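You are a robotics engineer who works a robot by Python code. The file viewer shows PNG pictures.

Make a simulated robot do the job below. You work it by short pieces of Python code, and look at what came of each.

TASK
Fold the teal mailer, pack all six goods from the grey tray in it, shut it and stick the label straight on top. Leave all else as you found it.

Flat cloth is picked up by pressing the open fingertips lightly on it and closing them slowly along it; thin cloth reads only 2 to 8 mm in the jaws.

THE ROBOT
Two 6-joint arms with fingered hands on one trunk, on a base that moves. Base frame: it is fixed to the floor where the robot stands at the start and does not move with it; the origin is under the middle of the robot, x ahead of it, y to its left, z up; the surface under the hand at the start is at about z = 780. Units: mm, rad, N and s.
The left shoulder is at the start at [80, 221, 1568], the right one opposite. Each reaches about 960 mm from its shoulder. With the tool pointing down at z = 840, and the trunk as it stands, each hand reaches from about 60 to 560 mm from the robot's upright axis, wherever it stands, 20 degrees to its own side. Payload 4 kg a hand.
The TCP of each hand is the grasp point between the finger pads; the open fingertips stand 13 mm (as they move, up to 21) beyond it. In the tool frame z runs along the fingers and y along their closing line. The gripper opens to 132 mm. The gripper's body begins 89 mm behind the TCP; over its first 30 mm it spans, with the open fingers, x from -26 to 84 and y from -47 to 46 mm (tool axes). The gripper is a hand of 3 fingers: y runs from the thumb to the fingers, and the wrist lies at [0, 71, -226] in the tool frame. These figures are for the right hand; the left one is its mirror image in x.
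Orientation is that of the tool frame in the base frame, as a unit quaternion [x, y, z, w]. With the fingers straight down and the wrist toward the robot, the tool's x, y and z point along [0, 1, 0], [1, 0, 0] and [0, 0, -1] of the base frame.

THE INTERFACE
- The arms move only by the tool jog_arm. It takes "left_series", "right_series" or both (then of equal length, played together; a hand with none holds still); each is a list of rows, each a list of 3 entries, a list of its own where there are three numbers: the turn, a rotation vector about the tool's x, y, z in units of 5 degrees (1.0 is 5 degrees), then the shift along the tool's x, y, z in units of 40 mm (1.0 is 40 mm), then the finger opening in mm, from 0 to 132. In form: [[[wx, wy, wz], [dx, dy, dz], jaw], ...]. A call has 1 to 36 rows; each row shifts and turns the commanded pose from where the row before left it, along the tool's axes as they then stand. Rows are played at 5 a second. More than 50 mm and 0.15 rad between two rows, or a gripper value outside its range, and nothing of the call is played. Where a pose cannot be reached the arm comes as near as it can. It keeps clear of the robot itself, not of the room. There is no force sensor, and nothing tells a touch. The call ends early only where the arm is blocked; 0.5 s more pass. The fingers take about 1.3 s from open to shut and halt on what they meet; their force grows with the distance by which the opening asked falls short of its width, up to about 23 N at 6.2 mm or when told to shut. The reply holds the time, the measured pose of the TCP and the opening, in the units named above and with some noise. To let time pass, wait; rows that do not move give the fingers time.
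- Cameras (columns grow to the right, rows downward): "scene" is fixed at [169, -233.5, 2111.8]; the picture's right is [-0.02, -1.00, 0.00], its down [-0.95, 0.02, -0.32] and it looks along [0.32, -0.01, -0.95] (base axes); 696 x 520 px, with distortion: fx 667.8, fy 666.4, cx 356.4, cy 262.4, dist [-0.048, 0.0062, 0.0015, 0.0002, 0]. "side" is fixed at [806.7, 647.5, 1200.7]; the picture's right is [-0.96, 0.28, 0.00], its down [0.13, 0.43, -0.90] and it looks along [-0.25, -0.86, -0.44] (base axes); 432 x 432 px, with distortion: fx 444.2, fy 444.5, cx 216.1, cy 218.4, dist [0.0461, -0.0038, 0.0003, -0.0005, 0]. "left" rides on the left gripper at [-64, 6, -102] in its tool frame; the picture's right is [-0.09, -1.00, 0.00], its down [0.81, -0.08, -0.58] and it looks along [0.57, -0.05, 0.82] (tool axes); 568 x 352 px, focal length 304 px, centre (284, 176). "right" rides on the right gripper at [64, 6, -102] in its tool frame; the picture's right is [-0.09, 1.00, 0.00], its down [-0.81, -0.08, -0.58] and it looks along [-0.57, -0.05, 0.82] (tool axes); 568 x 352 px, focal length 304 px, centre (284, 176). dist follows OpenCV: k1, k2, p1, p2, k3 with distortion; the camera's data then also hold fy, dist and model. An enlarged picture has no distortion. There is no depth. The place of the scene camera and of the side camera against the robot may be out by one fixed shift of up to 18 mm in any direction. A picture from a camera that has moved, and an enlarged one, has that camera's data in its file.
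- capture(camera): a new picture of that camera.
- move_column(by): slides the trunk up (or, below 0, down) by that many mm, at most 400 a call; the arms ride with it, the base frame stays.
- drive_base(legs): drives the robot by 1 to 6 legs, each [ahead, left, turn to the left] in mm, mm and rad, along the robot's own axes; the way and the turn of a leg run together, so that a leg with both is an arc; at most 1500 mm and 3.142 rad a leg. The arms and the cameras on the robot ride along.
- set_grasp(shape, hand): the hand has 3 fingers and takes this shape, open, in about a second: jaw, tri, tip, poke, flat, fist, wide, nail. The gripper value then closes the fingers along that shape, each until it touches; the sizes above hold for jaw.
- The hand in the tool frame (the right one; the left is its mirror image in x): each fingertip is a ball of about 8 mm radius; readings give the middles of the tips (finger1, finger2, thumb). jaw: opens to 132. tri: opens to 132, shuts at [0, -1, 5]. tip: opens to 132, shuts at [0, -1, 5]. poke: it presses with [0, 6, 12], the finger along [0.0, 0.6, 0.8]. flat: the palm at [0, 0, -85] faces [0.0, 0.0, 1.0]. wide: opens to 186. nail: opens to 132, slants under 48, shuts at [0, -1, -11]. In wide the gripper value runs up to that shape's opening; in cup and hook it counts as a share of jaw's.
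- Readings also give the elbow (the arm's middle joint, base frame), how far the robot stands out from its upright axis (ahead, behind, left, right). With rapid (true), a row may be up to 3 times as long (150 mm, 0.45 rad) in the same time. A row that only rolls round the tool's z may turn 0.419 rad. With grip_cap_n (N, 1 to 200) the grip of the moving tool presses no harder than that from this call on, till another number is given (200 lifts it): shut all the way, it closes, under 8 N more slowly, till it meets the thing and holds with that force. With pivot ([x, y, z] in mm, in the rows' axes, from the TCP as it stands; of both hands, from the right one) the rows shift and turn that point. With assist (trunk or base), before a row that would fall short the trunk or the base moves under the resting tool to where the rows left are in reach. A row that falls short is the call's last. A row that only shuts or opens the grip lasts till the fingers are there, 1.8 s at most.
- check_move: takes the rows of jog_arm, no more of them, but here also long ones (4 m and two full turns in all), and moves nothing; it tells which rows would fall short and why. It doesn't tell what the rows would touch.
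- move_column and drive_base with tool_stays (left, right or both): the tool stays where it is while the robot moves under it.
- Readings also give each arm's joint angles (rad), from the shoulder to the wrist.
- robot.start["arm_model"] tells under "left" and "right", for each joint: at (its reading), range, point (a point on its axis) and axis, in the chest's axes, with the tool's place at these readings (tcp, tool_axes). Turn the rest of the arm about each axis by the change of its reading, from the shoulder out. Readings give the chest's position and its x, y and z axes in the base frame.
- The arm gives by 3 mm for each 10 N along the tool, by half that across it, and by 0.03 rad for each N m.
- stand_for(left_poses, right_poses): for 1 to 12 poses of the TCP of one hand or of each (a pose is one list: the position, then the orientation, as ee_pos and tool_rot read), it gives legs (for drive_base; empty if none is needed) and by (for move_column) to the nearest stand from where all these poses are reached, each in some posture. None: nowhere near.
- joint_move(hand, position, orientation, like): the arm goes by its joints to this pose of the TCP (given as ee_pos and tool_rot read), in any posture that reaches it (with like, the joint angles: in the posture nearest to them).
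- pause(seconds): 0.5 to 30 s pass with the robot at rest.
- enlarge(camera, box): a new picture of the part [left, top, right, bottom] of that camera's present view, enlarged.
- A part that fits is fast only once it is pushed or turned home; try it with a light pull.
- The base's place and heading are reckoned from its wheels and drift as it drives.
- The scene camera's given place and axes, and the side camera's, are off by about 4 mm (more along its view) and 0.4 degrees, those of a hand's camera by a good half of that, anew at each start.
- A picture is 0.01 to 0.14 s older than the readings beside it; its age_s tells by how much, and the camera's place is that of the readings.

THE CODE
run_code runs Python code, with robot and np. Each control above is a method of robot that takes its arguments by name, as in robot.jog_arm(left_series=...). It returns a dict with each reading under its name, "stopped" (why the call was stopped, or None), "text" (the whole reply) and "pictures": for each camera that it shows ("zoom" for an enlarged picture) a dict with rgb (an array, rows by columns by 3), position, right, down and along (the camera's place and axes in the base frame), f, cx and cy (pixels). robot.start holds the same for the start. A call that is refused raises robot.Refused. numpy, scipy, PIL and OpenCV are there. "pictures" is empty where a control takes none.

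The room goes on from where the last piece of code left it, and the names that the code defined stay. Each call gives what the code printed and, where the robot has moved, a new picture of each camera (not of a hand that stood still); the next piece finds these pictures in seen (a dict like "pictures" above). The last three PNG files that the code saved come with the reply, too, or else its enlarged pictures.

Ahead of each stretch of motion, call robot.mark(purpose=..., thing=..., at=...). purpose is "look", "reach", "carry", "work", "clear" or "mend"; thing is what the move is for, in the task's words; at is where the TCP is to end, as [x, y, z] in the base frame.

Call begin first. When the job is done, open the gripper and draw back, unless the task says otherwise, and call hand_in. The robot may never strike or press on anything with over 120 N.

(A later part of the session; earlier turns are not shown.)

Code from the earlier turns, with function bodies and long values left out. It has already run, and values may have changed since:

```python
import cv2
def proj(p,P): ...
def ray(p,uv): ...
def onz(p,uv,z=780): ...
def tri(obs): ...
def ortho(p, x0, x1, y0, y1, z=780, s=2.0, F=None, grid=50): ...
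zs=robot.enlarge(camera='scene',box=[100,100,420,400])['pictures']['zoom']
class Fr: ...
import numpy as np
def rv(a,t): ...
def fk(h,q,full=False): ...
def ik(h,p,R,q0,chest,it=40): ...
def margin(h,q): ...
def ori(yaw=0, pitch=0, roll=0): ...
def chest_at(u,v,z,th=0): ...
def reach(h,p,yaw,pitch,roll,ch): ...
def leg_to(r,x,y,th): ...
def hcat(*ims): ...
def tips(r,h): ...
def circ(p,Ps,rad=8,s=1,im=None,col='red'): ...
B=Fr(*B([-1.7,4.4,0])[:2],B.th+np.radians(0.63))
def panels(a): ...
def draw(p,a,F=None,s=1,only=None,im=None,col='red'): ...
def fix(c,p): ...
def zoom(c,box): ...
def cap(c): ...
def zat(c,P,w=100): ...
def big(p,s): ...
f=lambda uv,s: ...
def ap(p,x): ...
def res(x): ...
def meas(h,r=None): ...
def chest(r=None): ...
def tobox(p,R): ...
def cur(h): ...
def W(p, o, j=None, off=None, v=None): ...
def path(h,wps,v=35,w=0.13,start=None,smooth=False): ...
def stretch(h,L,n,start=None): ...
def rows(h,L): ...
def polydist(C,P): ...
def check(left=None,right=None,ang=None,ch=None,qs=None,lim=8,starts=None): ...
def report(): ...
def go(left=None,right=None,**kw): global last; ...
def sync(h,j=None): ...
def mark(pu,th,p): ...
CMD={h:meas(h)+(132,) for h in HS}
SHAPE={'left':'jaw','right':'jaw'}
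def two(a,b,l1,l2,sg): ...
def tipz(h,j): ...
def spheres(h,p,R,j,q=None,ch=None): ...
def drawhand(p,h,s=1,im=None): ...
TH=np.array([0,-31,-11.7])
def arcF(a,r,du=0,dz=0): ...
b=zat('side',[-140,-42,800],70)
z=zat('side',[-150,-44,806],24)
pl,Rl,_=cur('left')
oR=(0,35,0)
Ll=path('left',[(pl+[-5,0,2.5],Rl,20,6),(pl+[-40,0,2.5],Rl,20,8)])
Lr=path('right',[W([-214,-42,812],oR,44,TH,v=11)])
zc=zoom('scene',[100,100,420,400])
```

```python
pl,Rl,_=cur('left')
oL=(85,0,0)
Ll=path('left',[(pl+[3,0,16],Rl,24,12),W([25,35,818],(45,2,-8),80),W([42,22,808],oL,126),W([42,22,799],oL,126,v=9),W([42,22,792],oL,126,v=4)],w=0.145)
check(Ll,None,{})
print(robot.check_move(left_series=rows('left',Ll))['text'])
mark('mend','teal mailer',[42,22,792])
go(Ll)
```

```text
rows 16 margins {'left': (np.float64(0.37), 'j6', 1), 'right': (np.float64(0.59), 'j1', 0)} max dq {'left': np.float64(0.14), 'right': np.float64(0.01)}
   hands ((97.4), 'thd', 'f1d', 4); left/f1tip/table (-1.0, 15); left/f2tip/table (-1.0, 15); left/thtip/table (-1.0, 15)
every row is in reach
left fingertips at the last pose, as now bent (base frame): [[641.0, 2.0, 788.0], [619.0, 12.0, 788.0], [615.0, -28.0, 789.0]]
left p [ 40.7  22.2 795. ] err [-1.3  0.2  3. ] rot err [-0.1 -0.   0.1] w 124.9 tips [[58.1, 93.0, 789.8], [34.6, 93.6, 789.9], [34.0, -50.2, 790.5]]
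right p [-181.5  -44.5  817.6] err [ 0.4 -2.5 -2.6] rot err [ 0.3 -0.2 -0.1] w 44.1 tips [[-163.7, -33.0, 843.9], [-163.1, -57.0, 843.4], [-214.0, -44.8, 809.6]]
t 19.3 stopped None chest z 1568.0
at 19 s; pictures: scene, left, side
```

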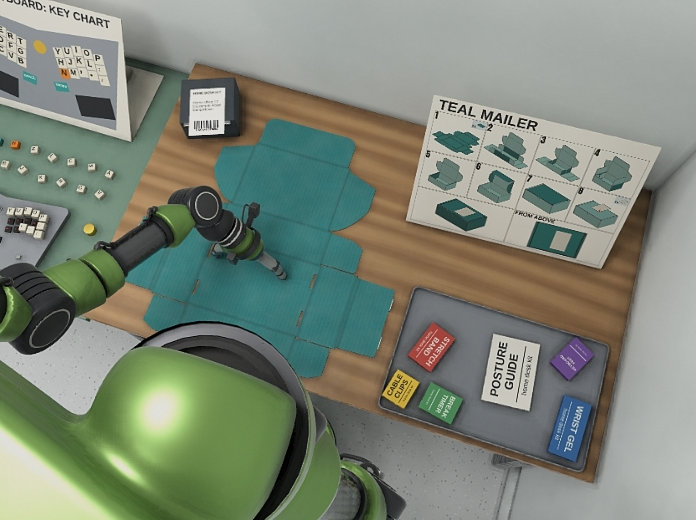

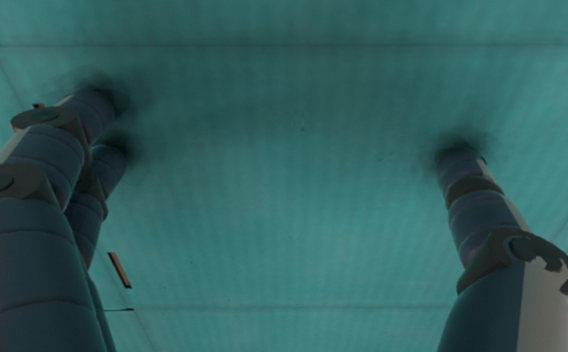

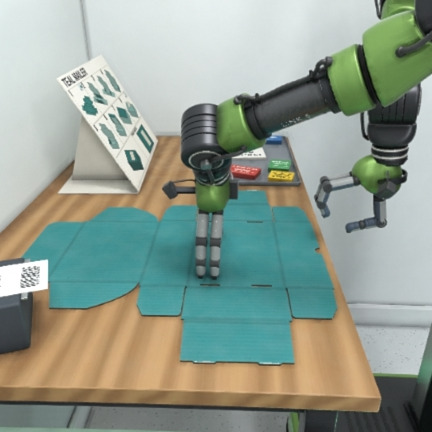

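```python
Ll=path('left',[W([36,22,791.5],oL,126,v=6),W([-1,22,791.5],oL,126,v=10),W([2,22,791],oL,126)])
mark('work','teal mailer',[2,22,791])
go(Ll)
zc=zoom('scene',[100,100,420,400]);draw(zc,{},F=Fr(*B([-38.5,0,0])[:2],B.th+0.008),s=1.5).save('a.png')
draw(cap('right'),{},F=Fr(*B([-38.5,0,0])[:2],B.th+0.008),s=1.5).save('b.png')
```

```text
left p [  2.2  20.3 795.9] err [ 0.2 -1.7  4.9] rot err [-0.2 -0.1  0.3] w 127.0 tips [[19.2, 88.9, 789.6], [-4.3, 90.9, 789.8], [-3.6, -48.6, 790.4]]
right p [-181.3  -44.9  819. ] err [ 0.6 -2.9 -1.2] rot err [ 0.3 -0.2 -0.1] w 44.1 tips [[-163.4, -33.4, 845.3], [-162.9, -57.4, 844.8], [-213.8, -45.2, 811.0]]
t 21.4 stopped None chest z 1568.1
at 21 s; pictures: scene, left, side, a.png, b.png
```

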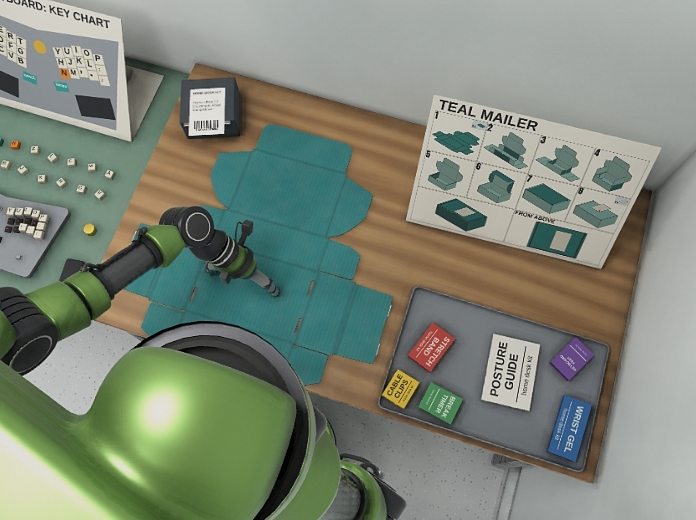

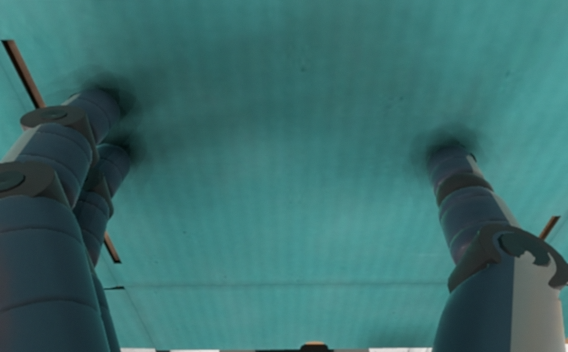

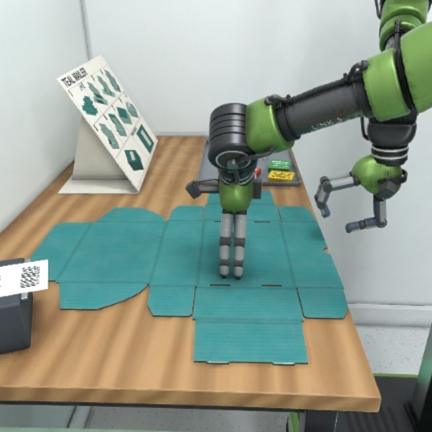

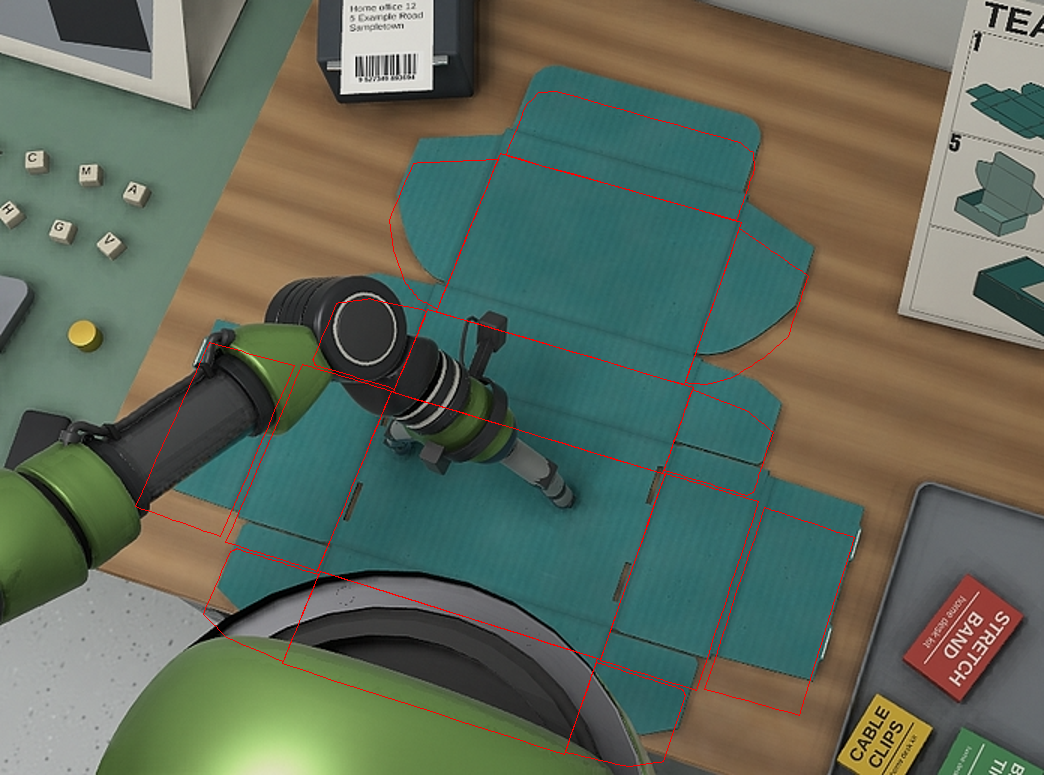

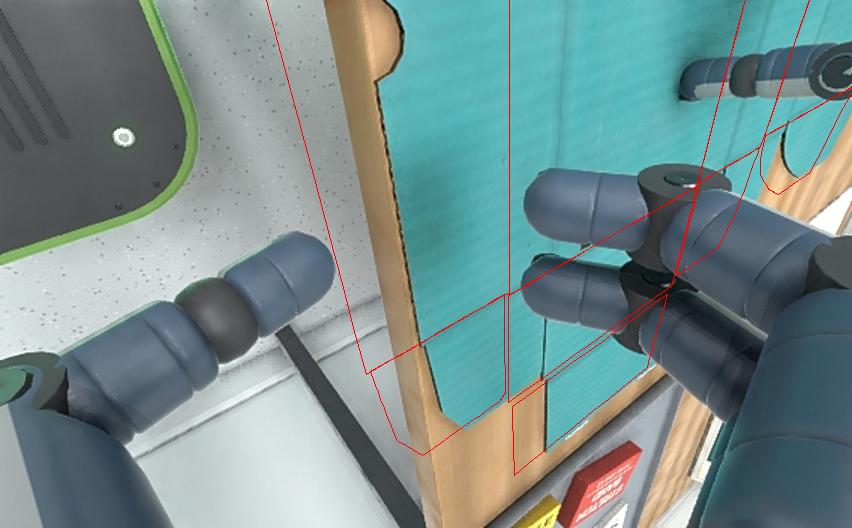

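```python
lib=r'''
from scipy.ndimage import distance_transform_edt,map_coordinates,gaussian_filter
from scipy.optimize import minimize
def tealm(p):
    h=cv2.cvtColor(p['rgb'],cv2.COLOR_RGB2HSV).astype(float)
    return (h[...,0]>78)&(h[...,0]<98)&(h[...,1]>70)
def woodm(p):
    h=cv2.cvtColor(p['rgb'],cv2.COLOR_RGB2HSV).astype(float)
    return (h[...,0]>5)&(h[...,0]<25)&(h[...,1]>60)
def pose(x): return Fr(*B([x[0],x[1],0])[:2],B.th+np.radians(x[2]))
def fitflat(p,x0,names,ang={}):
    t=gaussian_filter(tealm(p).astype(float),1);w=gaussian_filter(woodm(p).astype(float),1)
    A=[];C=[]
    for k,P in panels(ang).items():
        if k not in names:continue
        c=P.mean(0)
        for i in range(len(P)):
            a,b=P[i],P[(i+1)%len(P)];L=np.linalg.norm(b-a);n=np.cross(b-a,[0,0,1]);n/=np.linalg.norm(n)
            if n@(a-c)<0:n=-n
            for s in np.arange(1,L,2)/L:
                for d in(.7,1.5,3):A.append(a+(b-a)*s-n*d+[0,0,1]);C.append(a+(b-a)*s+n*d+[0,0,1])
    A=np.array(A);C=np.array(C)
    def sc(x):
        F=pose(x);a=proj(p,F(A));c=proj(p,F(C))
        return -np.mean(map_coordinates(t,a[:,::-1].T,order=1)*map_coordinates(w,c[:,::-1].T,order=1))
    best=None
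    for d in([0,0,0],[4,0,0],[-4,0,0],[0,4,0],[0,-4,0],[0,0,1],[0,0,-1]):
        x=np.array(x0,float)+d
        r=minimize(sc,x,method='Nelder-Mead',options=dict(initial_simplex=np.vstack([x,x+np.diag([3,3,.6])]),xatol=.02,fatol=1e-5))
        if best is None or r.fun<best.fun:best=r
    return best.x.round(2),best.fun
'''
open('lib5.py','w').write(lib); exec(lib)
ALL=list(panels({}))
print(fitflat(fix('scene',zs),[0,0,0],ALL)); xb,_=fitflat(zc,[-13,0,1],ALL);print(xb,_)
draw(zc,{},F=pose(xb),s=1.5).save('a.png')
a=zat('side',[5,90,795],36);b=zat('scene',[-3,-49,795],40);hcat(big(a,1.5),big(b,1.2)).save('b.png')
big(zat('right',[-3,-49,795],110),1.5).save('c.png')
```

```text
(array([-0.17,  0.49, -0.04]), np.float64(-0.11406892763642437))
[-13.37  -0.59   1.07] -0.10711105363310794
at 21 s; pictures: a.png, b.png, c.png
```

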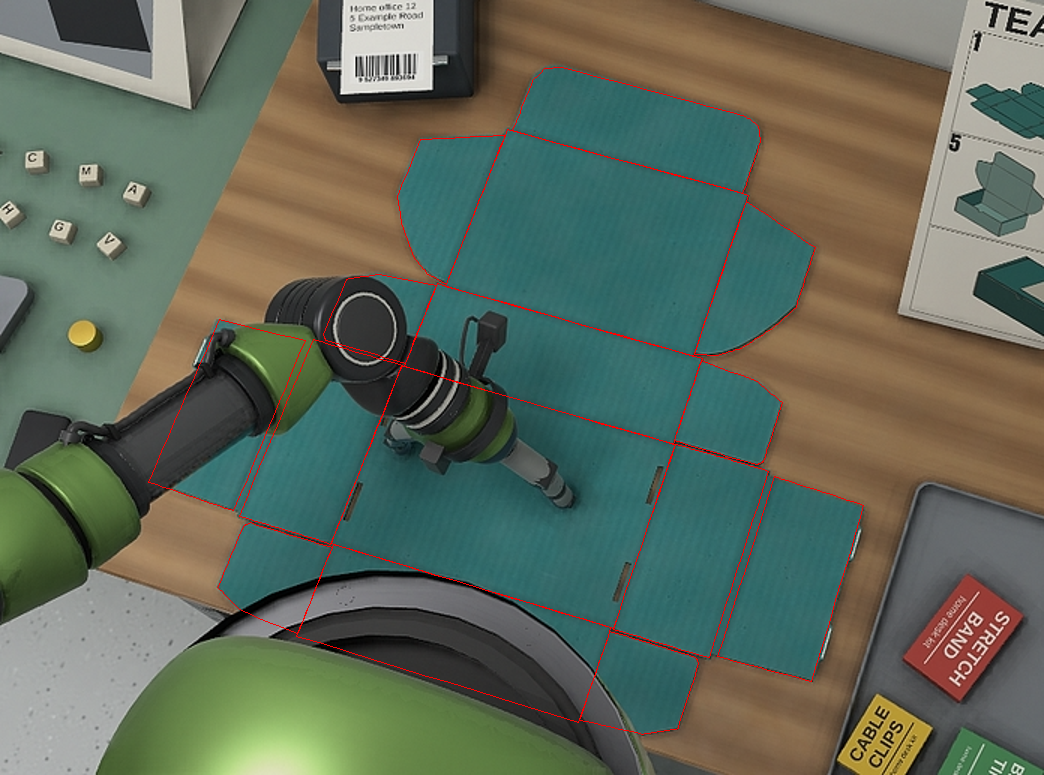

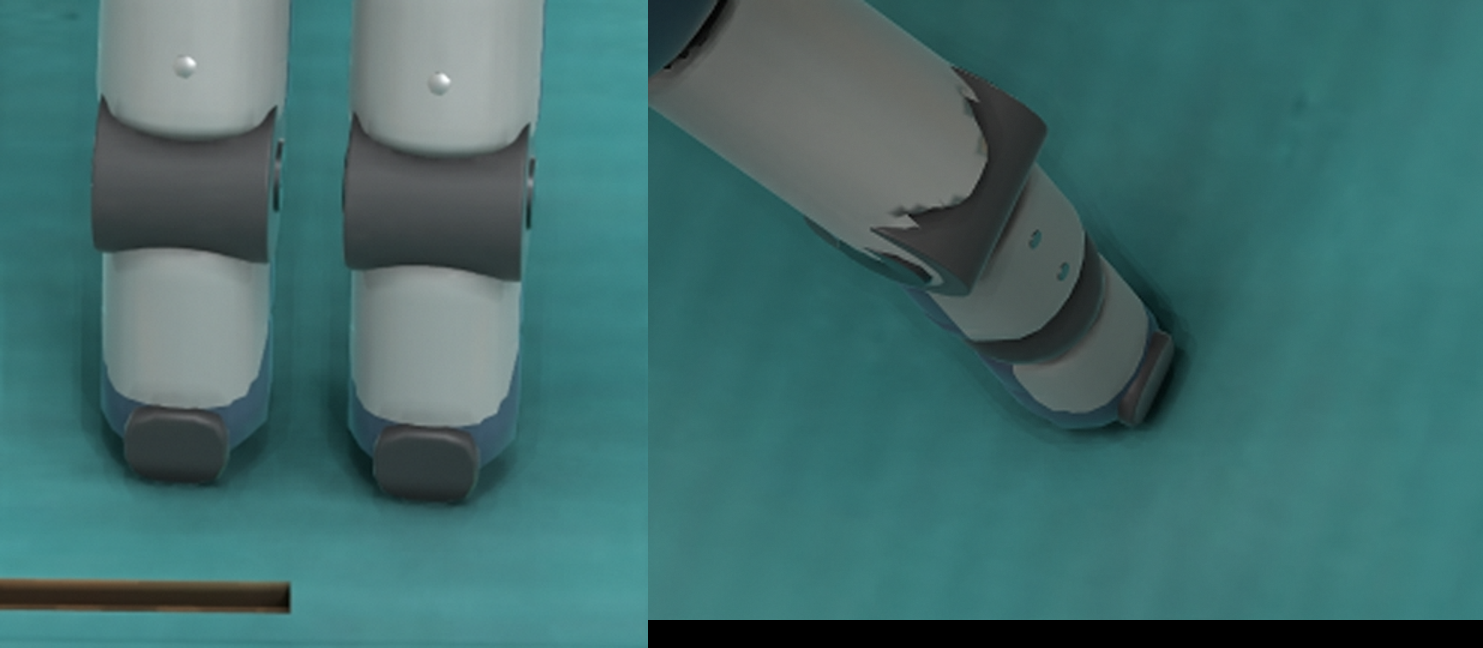

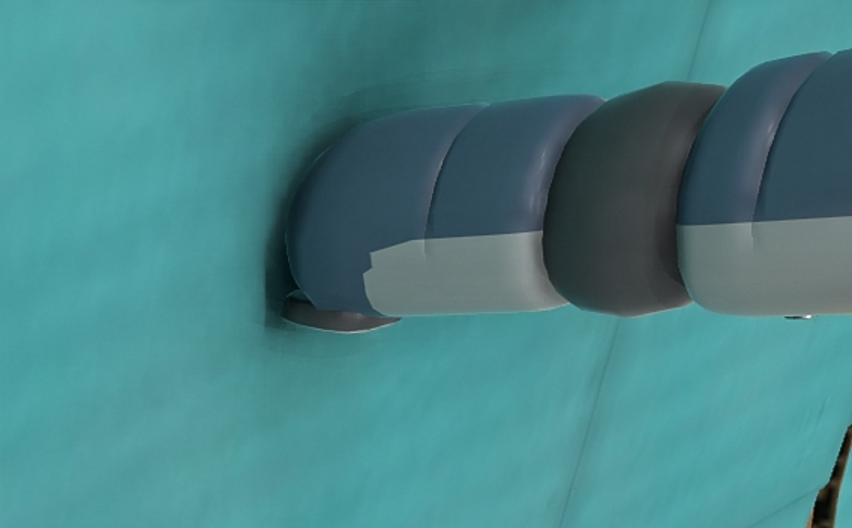

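```python
oL=(85,-8,0)
mark('mend','teal mailer',[25,10,822])
go(path('left',[W([6,20,806],(85,-2,0),126,v=15),W([28,10,824],oL,126,v=16)]))
last=robot.set_grasp(shape='poke',hand='left');SHAPE['left']='poke'
print(last['left_fingertips'],last['left_width']);report()
a=zat('side',[20,40,870],130);b=zat('scene',[20,40,870],130);hcat(big(a,1.6),big(b,1.1)).save('a.png')
big(cap('left'),1.5).save('b.png')
```

```text
left p [ 27.6  11.2 826.1] err [-0.4  1.2  2.1] rot err [-0.1 -0.2  0.2] w 126.6 tips [[44.5, 78.3, 810.4], [21.4, 80.9, 810.5], [21.1, -60.6, 831.9]]
right p [-180.8  -44.7  819. ] err [ 1.1 -2.7 -1.2] rot err [ 0.4 -0.1 -0. ] w 44.1 tips [[-162.9, -33.2, 845.2], [-162.4, -57.2, 844.8], [-213.3, -45.1, 811.1]]
t 22.8 stopped None chest z 1568.0
[[-11.8, 13.5, -20.1], [11.9, 12.8, -19.8], [0.1, 25.9, -12.5]] 0.3
left p [ 27.4  11.1 826.1] err [-0.6  1.1  2.1] rot err [ 0.1 -0.2  0.2] w 0.3 tips [[40.4, 26.2, 844.2], [16.7, 27.5, 843.9], [29.5, 38.4, 834.9]]
right p [-180.8  -44.7  819. ] err [ 1.1 -2.7 -1.2] rot err [ 0.4 -0.1 -0. ] w 44.1 tips [[-162.9, -33.2, 845.2], [-162.4, -57.2, 844.8], [-213.3, -45.1, 811.1]]
t 24.4 stopped None chest z 1568.0
at 24 s; pictures: scene, left, side, a.png, b.png
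```

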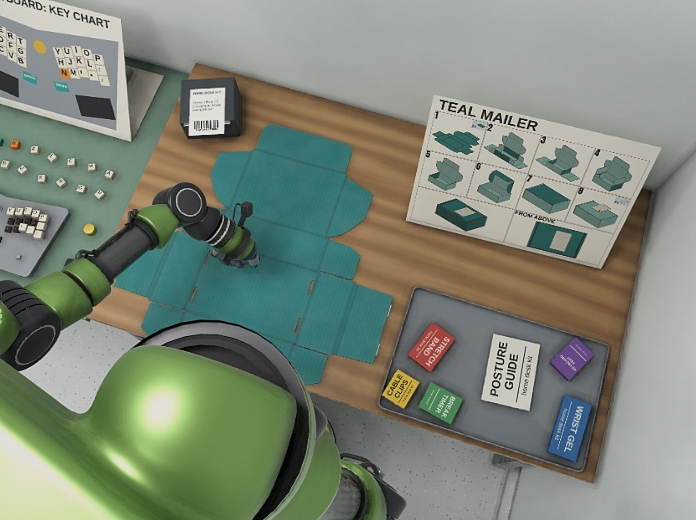

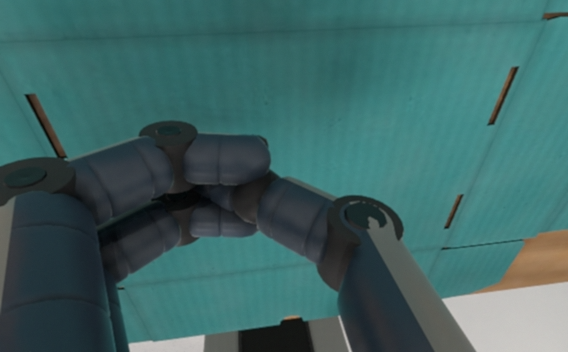

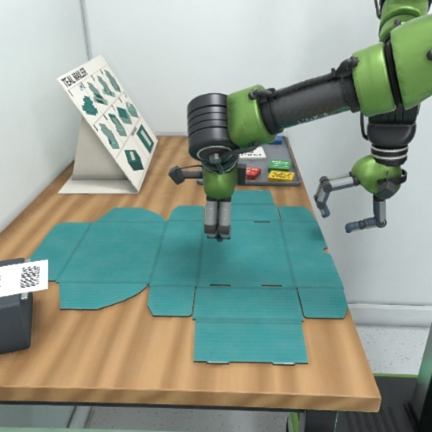

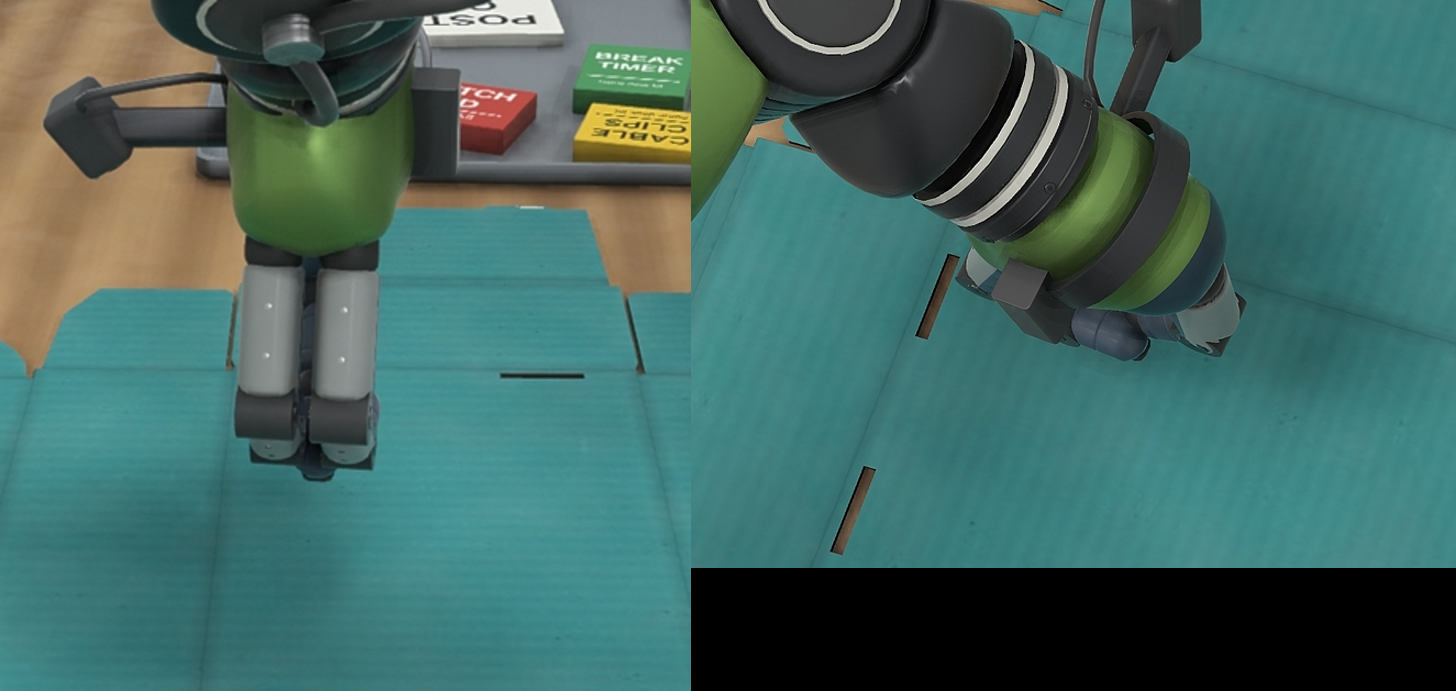

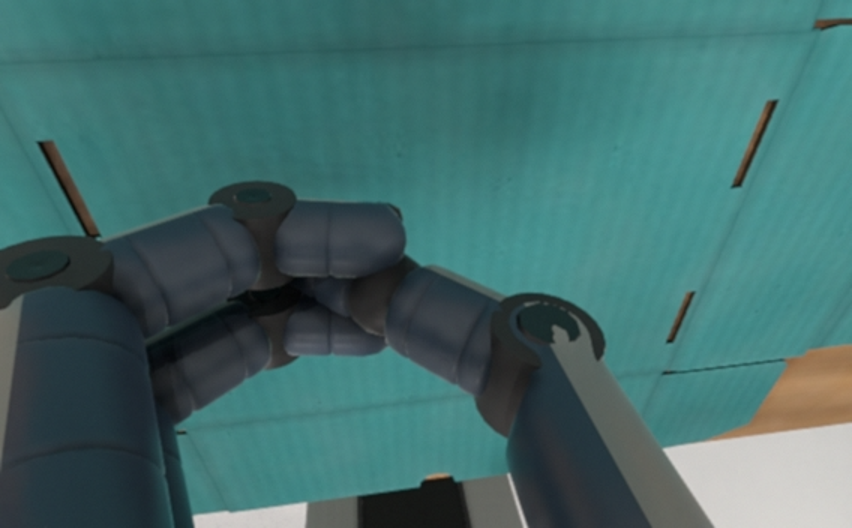

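```python
CMD['left']=CMD['left'][:2]+(132,)
go(path('left',[W([28,10,814],oL,132,v=3)]))
print(last['left_fingertips'],last['left_width'])
```

```text
left p [ 26.8   9.8 814.3] err [-1.2 -0.2  0.3] rot err [ 0.1 -0.2  0.2] w 0.3 tips [[39.9, 26.2, 834.0], [15.3, 27.4, 833.7], [29.0, 36.6, 823.9]]
right p [-180.8  -44.7  819. ] err [ 1.1 -2.7 -1.2] rot err [ 0.4 -0.1 -0. ] w 44.1 tips [[-162.9, -33.2, 845.2], [-162.4, -57.2, 844.8], [-213.3, -45.1, 811.1]]
t 25.7 stopped None chest z 1568.0
[[-11.8, 14.6, -21.9], [12.8, 13.8, -21.6], [0.0, 25.3, -13.2]] 0.3
at 26 s; pictures: scene, left, side
```

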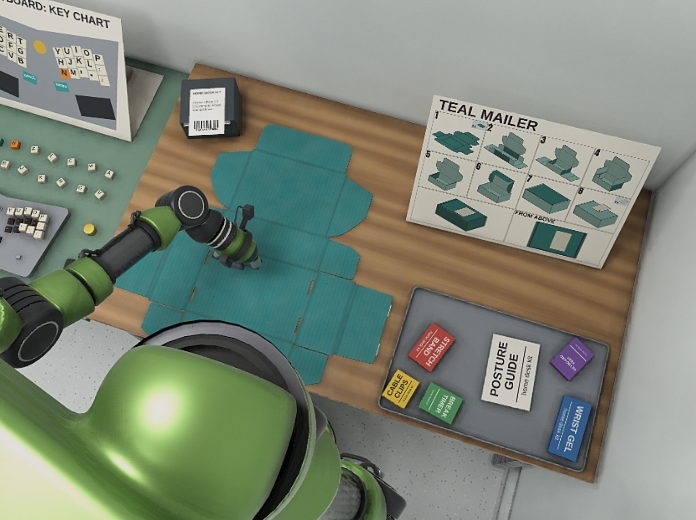

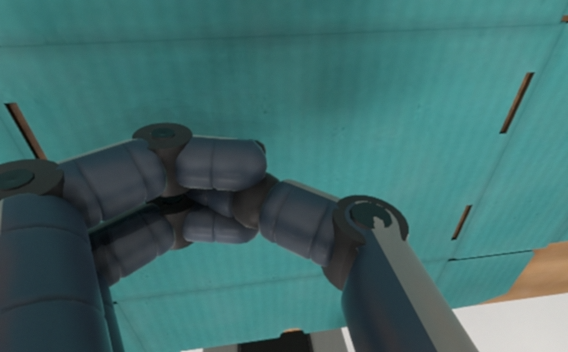

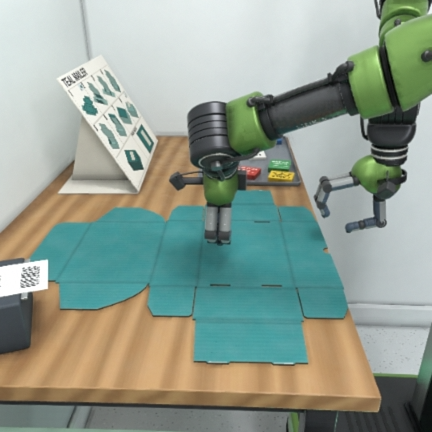

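```python
oL=(90,0,0)
mark('mend','teal mailer',[42,14,786])
go(path('left',[W([42,14,814],oL,132,v=10)]))
last=robot.set_grasp(shape='wide',hand='left');SHAPE['left']='wide';CMD['left']=CMD['left'][:2]+(186,)
print(last['left_fingertips'],last['left_width'])
go(path('left',[W([42,14,803],oL,156,v=4)]))
print(last['left_fingertips'],last['left_width'])
```

```text
left p [ 40.4  12.5 814.7] err [-1.6 -1.5  0.7] rot err [-0.5 -0.1  0.3] w 0.3 tips [[52.1, 27.3, 836.5], [27.5, 26.4, 836.2], [40.2, 37.9, 827.7]]
right p [-180.8  -44.7  819. ] err [ 1.1 -2.7 -1.2] rot err [ 0.4 -0.1 -0. ] w 44.1 tips [[-162.9, -33.2, 845.2], [-162.4, -57.2, 844.8], [-213.3, -45.1, 811.1]]
t 26.8 stopped None chest z 1568.0
[[-11.9, 98.9, -10.3], [13.0, 96.3, -9.1], [0.0, -99.2, -10.2]] 184.5
left p [ 41.8  13.1 803.9] err [-0.2 -0.9  0.9] rot err [-0.5 -0.1  0.2] w 140.6 tips [[53.6, 95.0, 803.6], [29.9, 94.0, 803.3], [41.6, -66.9, 804.2]]
right p [-180.8  -44.8  818.9] err [ 1.1 -2.8 -1.3] rot err [ 0.4 -0.1 -0. ] w 44.1 tips [[-162.9, -33.3, 845.1], [-162.3, -57.3, 844.7], [-213.3, -45.2, 811.0]]
t 28.9 stopped None chest z 1568.0
[[-12.1, 81.9, -0.3], [11.6, 81.0, -0.1], [0.4, -80.0, 0.3]] 140.6
at 29 s; pictures: scene, left, side
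```

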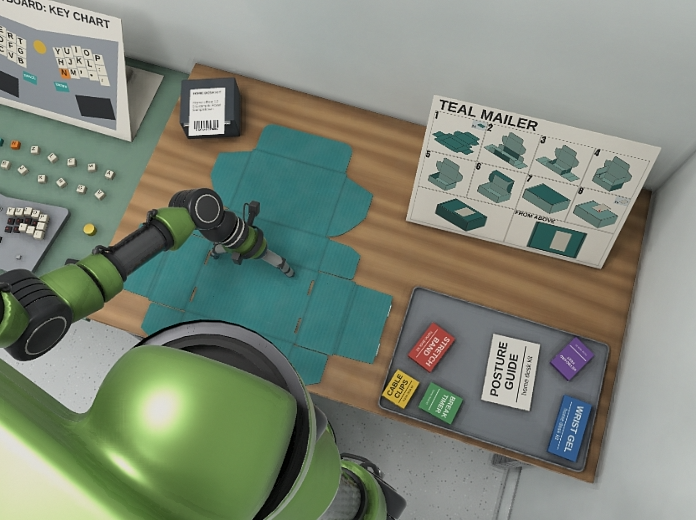

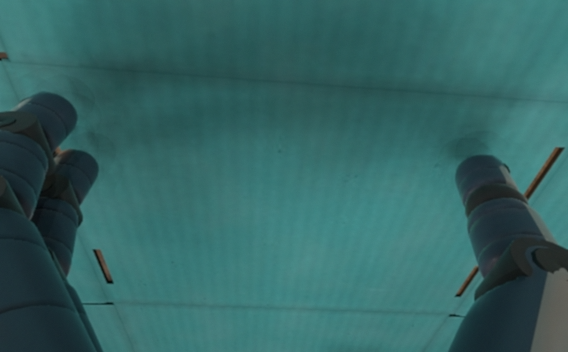

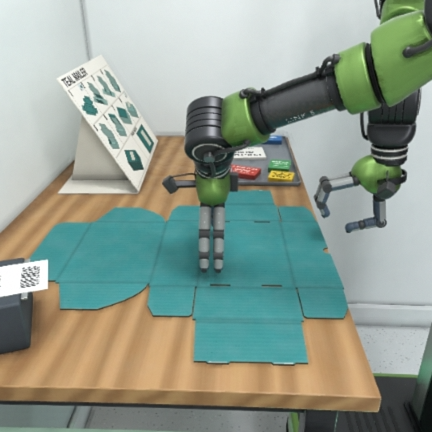

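```python
go(path('left',[W([43,14,793],oL,166,v=5),W([43,14,783.5],oL,166,v=4)]))
print(last['left_fingertips'],last['left_width'])
mark('work','teal mailer',[16,14,783.5])
go(path('left',[W([14,14,783.5],oL,166,v=6)]))
print(last['left_fingertips'],last['left_width'])
zc=zoom('scene',[100,100,420,400]);xb,_=fitflat(zc,[-38,0,1],ALL);print(xb,_)
draw(zc,{},F=pose(xb),s=1.5).save('a.png')
draw(cap('right'),{},F=pose(xb),s=1.5).save('b.png')
```

```text
left p [ 43.1  13.3 783.9] err [ 0.1 -0.7  0.4] rot err [-0.3 -0.1  0.1] w 164.8 tips [[55.9, 104.2, 789.7], [31.3, 104.6, 788.2], [42.3, -78.7, 790.9]]
right p [-180.8  -44.8  819. ] err [ 1.1 -2.8 -1.2] rot err [ 0.4 -0.1 -0. ] w 44.1 tips [[-162.9, -33.3, 845.2], [-162.3, -57.3, 844.8], [-213.3, -45.2, 811.1]]
t 30.8 stopped None chest z 1568.0
[[-12.9, 90.9, -6.3], [11.7, 91.3, -4.9], [0.9, -92.0, -6.5]] 164.8
left p [ 12.3  13.4 783.5] err [-1.7 -0.6  0. ] rot err [-0.2  0.1  0.1] w 167.2 tips [[25.1, 104.3, 789.4], [0.5, 104.7, 788.0], [11.5, -78.6, 790.4]]
right p [-180.9  -44.9  819. ] err [ 1.  -2.9 -1.2] rot err [ 0.4 -0.1 -0. ] w 44.1 tips [[-163.0, -33.3, 845.2], [-162.4, -57.3, 844.8], [-213.4, -45.2, 811.1]]
t 33.0 stopped None chest z 1568.0
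[[-12.9, 90.9, -6.3], [11.7, 91.3, -4.9], [0.9, -92.0, -6.5]] 167.2
[-13.36  -0.52   1.06] -0.10601888390687818
at 33 s; pictures: scene, left, side, a.png, b.png
```

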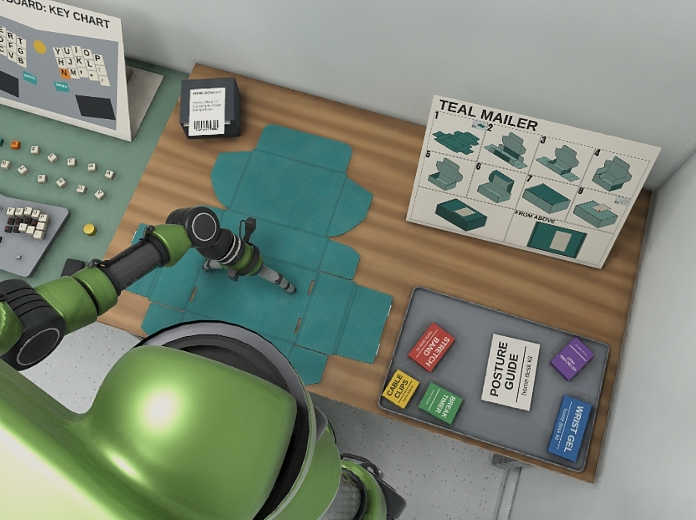

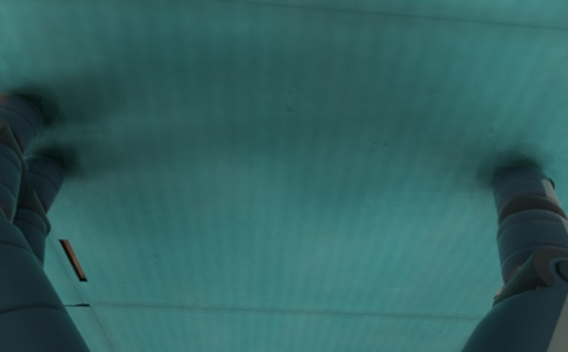

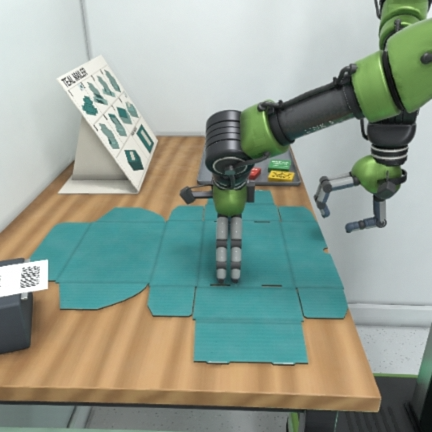

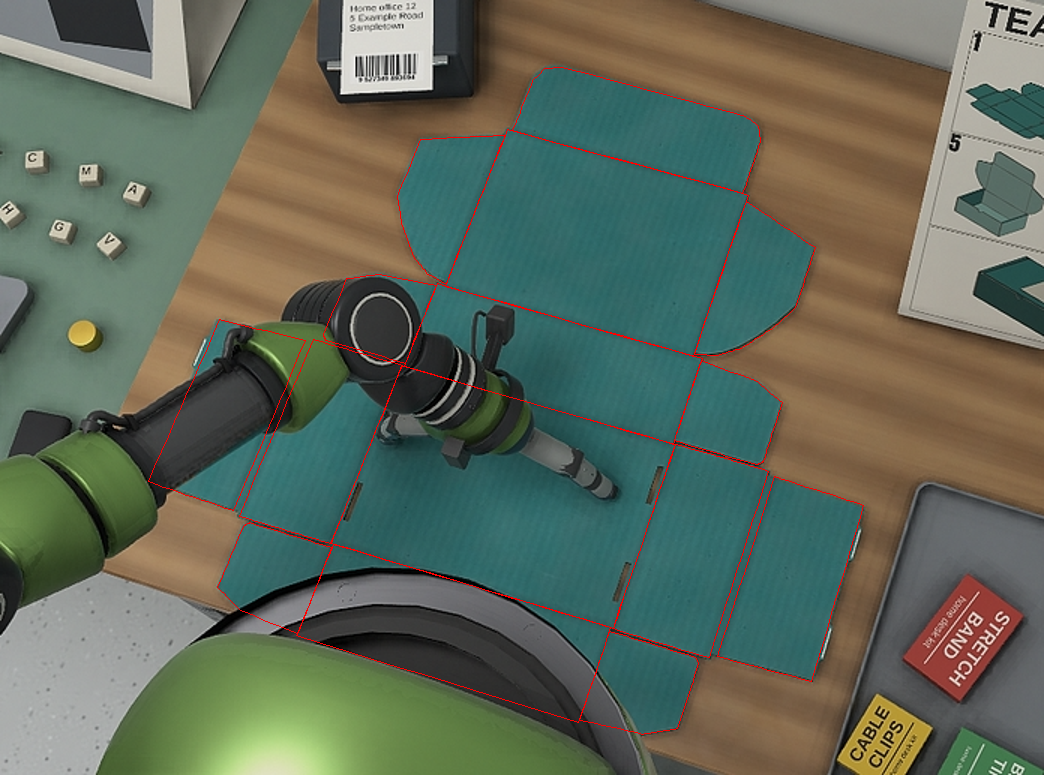

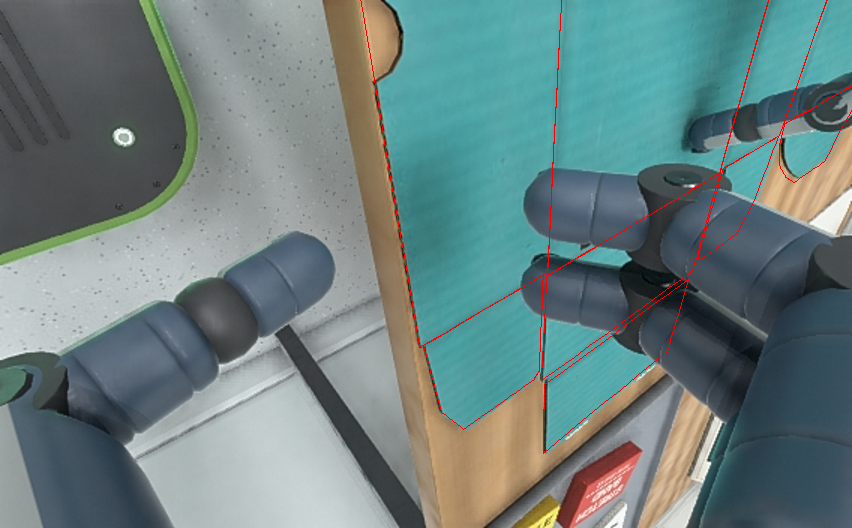

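```python
go(path('left',[W([15,14,778],oL,166,v=3)]))
e=tobox(*meas('left'))[0][2]-778
if e>2:
    go(path('left',[W([-14,14,778],oL,166,v=6)]))
    zc=zoom('scene',[100,100,420,400]);xb,_=fitflat(zc,[-38,0,1],ALL);print(xb,_)
    draw(zc,{},F=pose(xb),s=1.5).save('a.png')
    draw(cap('right'),{},F=pose(xb),s=1.5).save('b.png')
```

```text
left p [ 14.3  12.4 782.6] err [-0.7 -1.6  4.6] rot err [0.  0.  0.1] w 168.4 tips [[26.0, 103.7, 790.5], [2.3, 104.7, 789.5], [13.5, -79.6, 789.1]]
right p [-181.8  -44.8  819. ] err [ 0.1 -2.8 -1.2] rot err [ 0.3 -0.2 -0.1] w 44.1 tips [[-163.9, -33.3, 845.3], [-163.3, -57.3, 844.8], [-214.2, -45.2, 811.0]]
t 34.0 stopped None chest z 1567.8
left p [-13.5  13.5 782.2] err [ 0.5 -0.5  4.2] rot err [-0.2 -0.1  0.1] w 166.8 tips [[-2.4, 105.7, 789.5], [-25.5, 105.8, 788.7], [-14.3, -78.5, 789.0]]
right p [-181.2  -44.9  819. ] err [ 0.7 -2.9 -1.2] rot err [ 0.3 -0.2 -0.1] w 44.1 tips [[-163.3, -33.3, 845.3], [-162.8, -57.3, 844.8], [-213.7, -45.2, 811.0]]
t 35.7 stopped None chest z 1567.2
[-21.2   -0.25   1.09] -0.11057937758110631
at 36 s; pictures: scene, left, side, a.png, b.png
```

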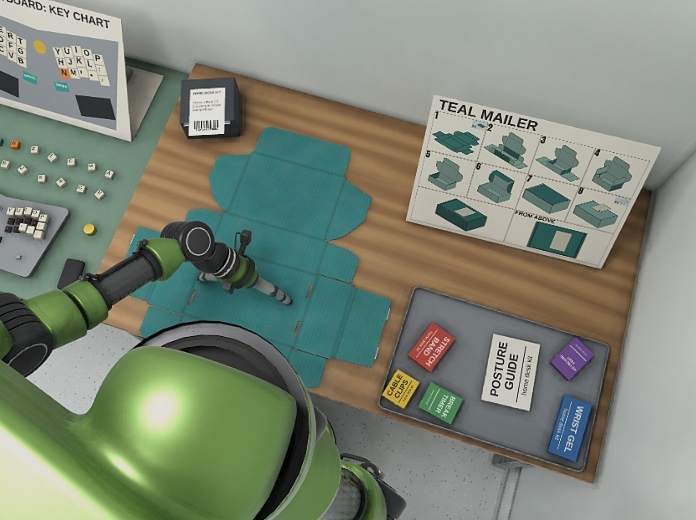

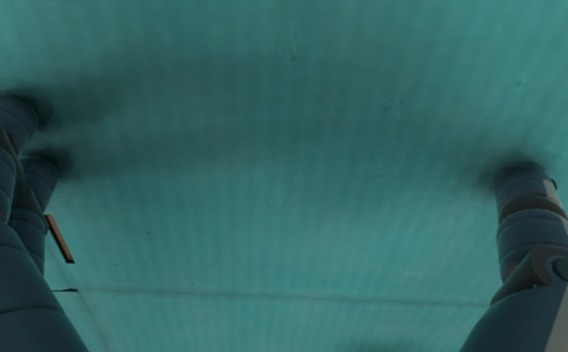

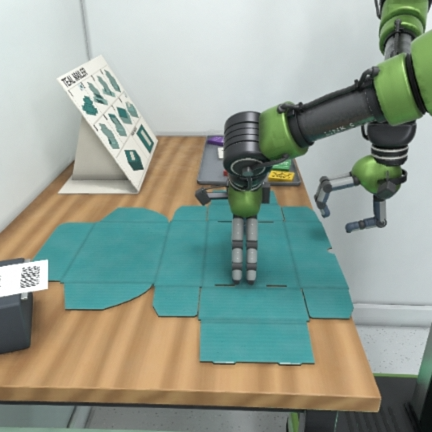

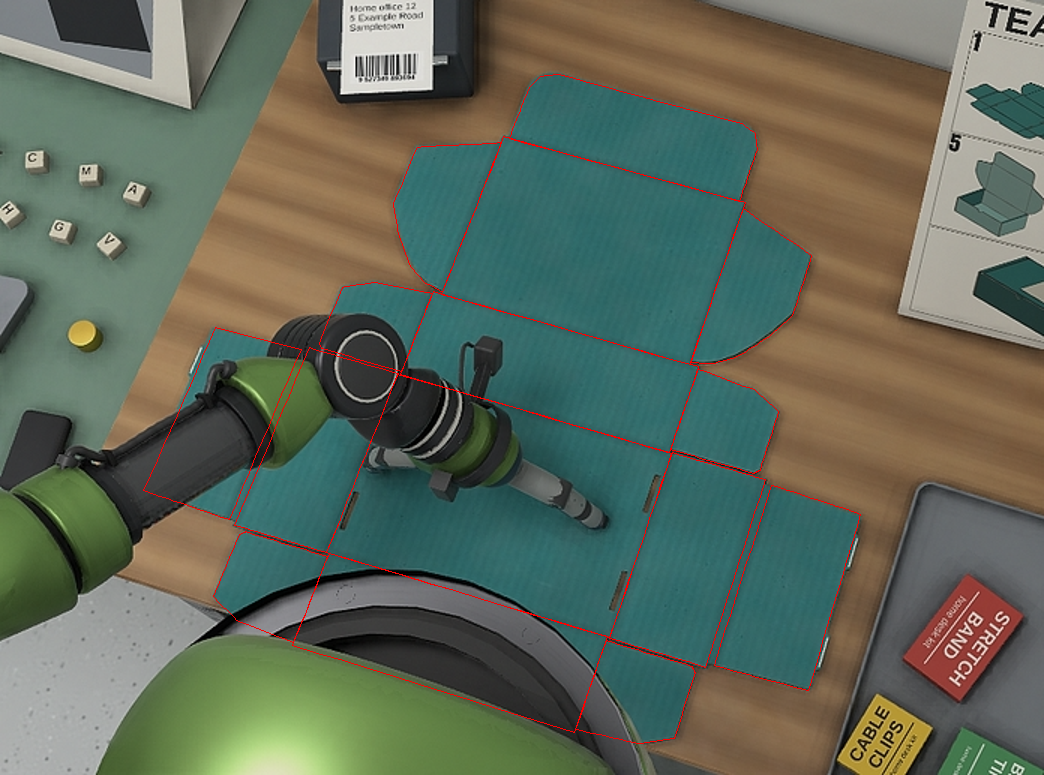

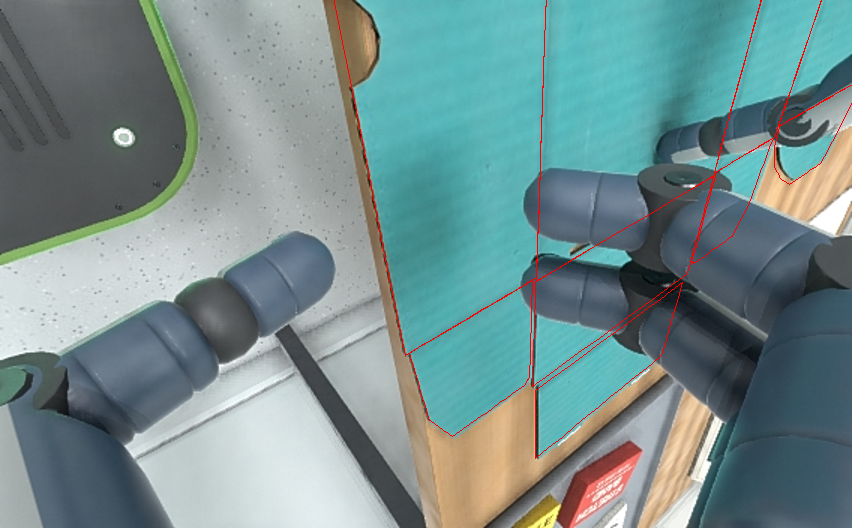

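```python
TB=B;B=pose(xb)
oL=(89,0,0);oR=(0,35,0)
pl,Rl,_=cur('left')
Ll=path('left',[(pl+[3,0,10],Rl,166,10),W([52,14,790],oL,166,v=16),W([55,14,783],oL,166,v=7),W([55,14,778],oL,166,v=3)])
Lr=path('right',[W([-186,-60,775],oR,44,TH,v=12),W([-176,-60,767],oR,44,TH,v=8),W([-160,-60,767],oR,44,TH,v=5)])
check(Ll,Lr,{})
mark('reach','front wall of the teal mailer',Lr[-1][0])
go(Ll,Lr)
draw(zat('right',[-155,-60,775],240),{},s=1.6).save('a.png')
big(zat('side',[-155,-60,785],60),2).save('b.png')
```

```text
rows 10 margins {'left': (np.float64(0.9), 'j4', 9), 'right': (np.float64(0.62), 'j1', 0)} max dq {'left': np.float64(0.04), 'right': np.float64(0.04)}
   left/f1tip/table (-15.0, 8); left/f1d/table (-5.2, 8); left/f2tip/table (-15.0, 8); left/f2d/table (-5.2, 8); left/thtip/table (-15.0, 8); left/thd/table (-6.1, 9); hands ((97.7), 'blk', 'f1d', 0); right/thtip/table (-21.7, 5); right/thd/table (-19.9, 5); right/thp/table (4.5, 5)
left p [ 54.7  13.2 783.1] err [-0.3 -0.8  5.1] rot err [-0.1 -0.   0.1] w 168.1 tips [[67.4, 105.3, 790.5], [44.3, 105.7, 789.8], [52.3, -78.7, 789.8]]
right p [-127.7  -63.7  773.9] err [ 0.2 -3.7 -1.3] rot err [ 0.4 -0.2  0.2] w 44.1 tips [[-109.8, -52.1, 800.2], [-109.1, -76.1, 799.7], [-160.1, -64.2, 766.0]]
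t 38.3 stopped None chest z 1568.7
at 38 s; pictures: scene, right, left, side, a.png, b.png
```

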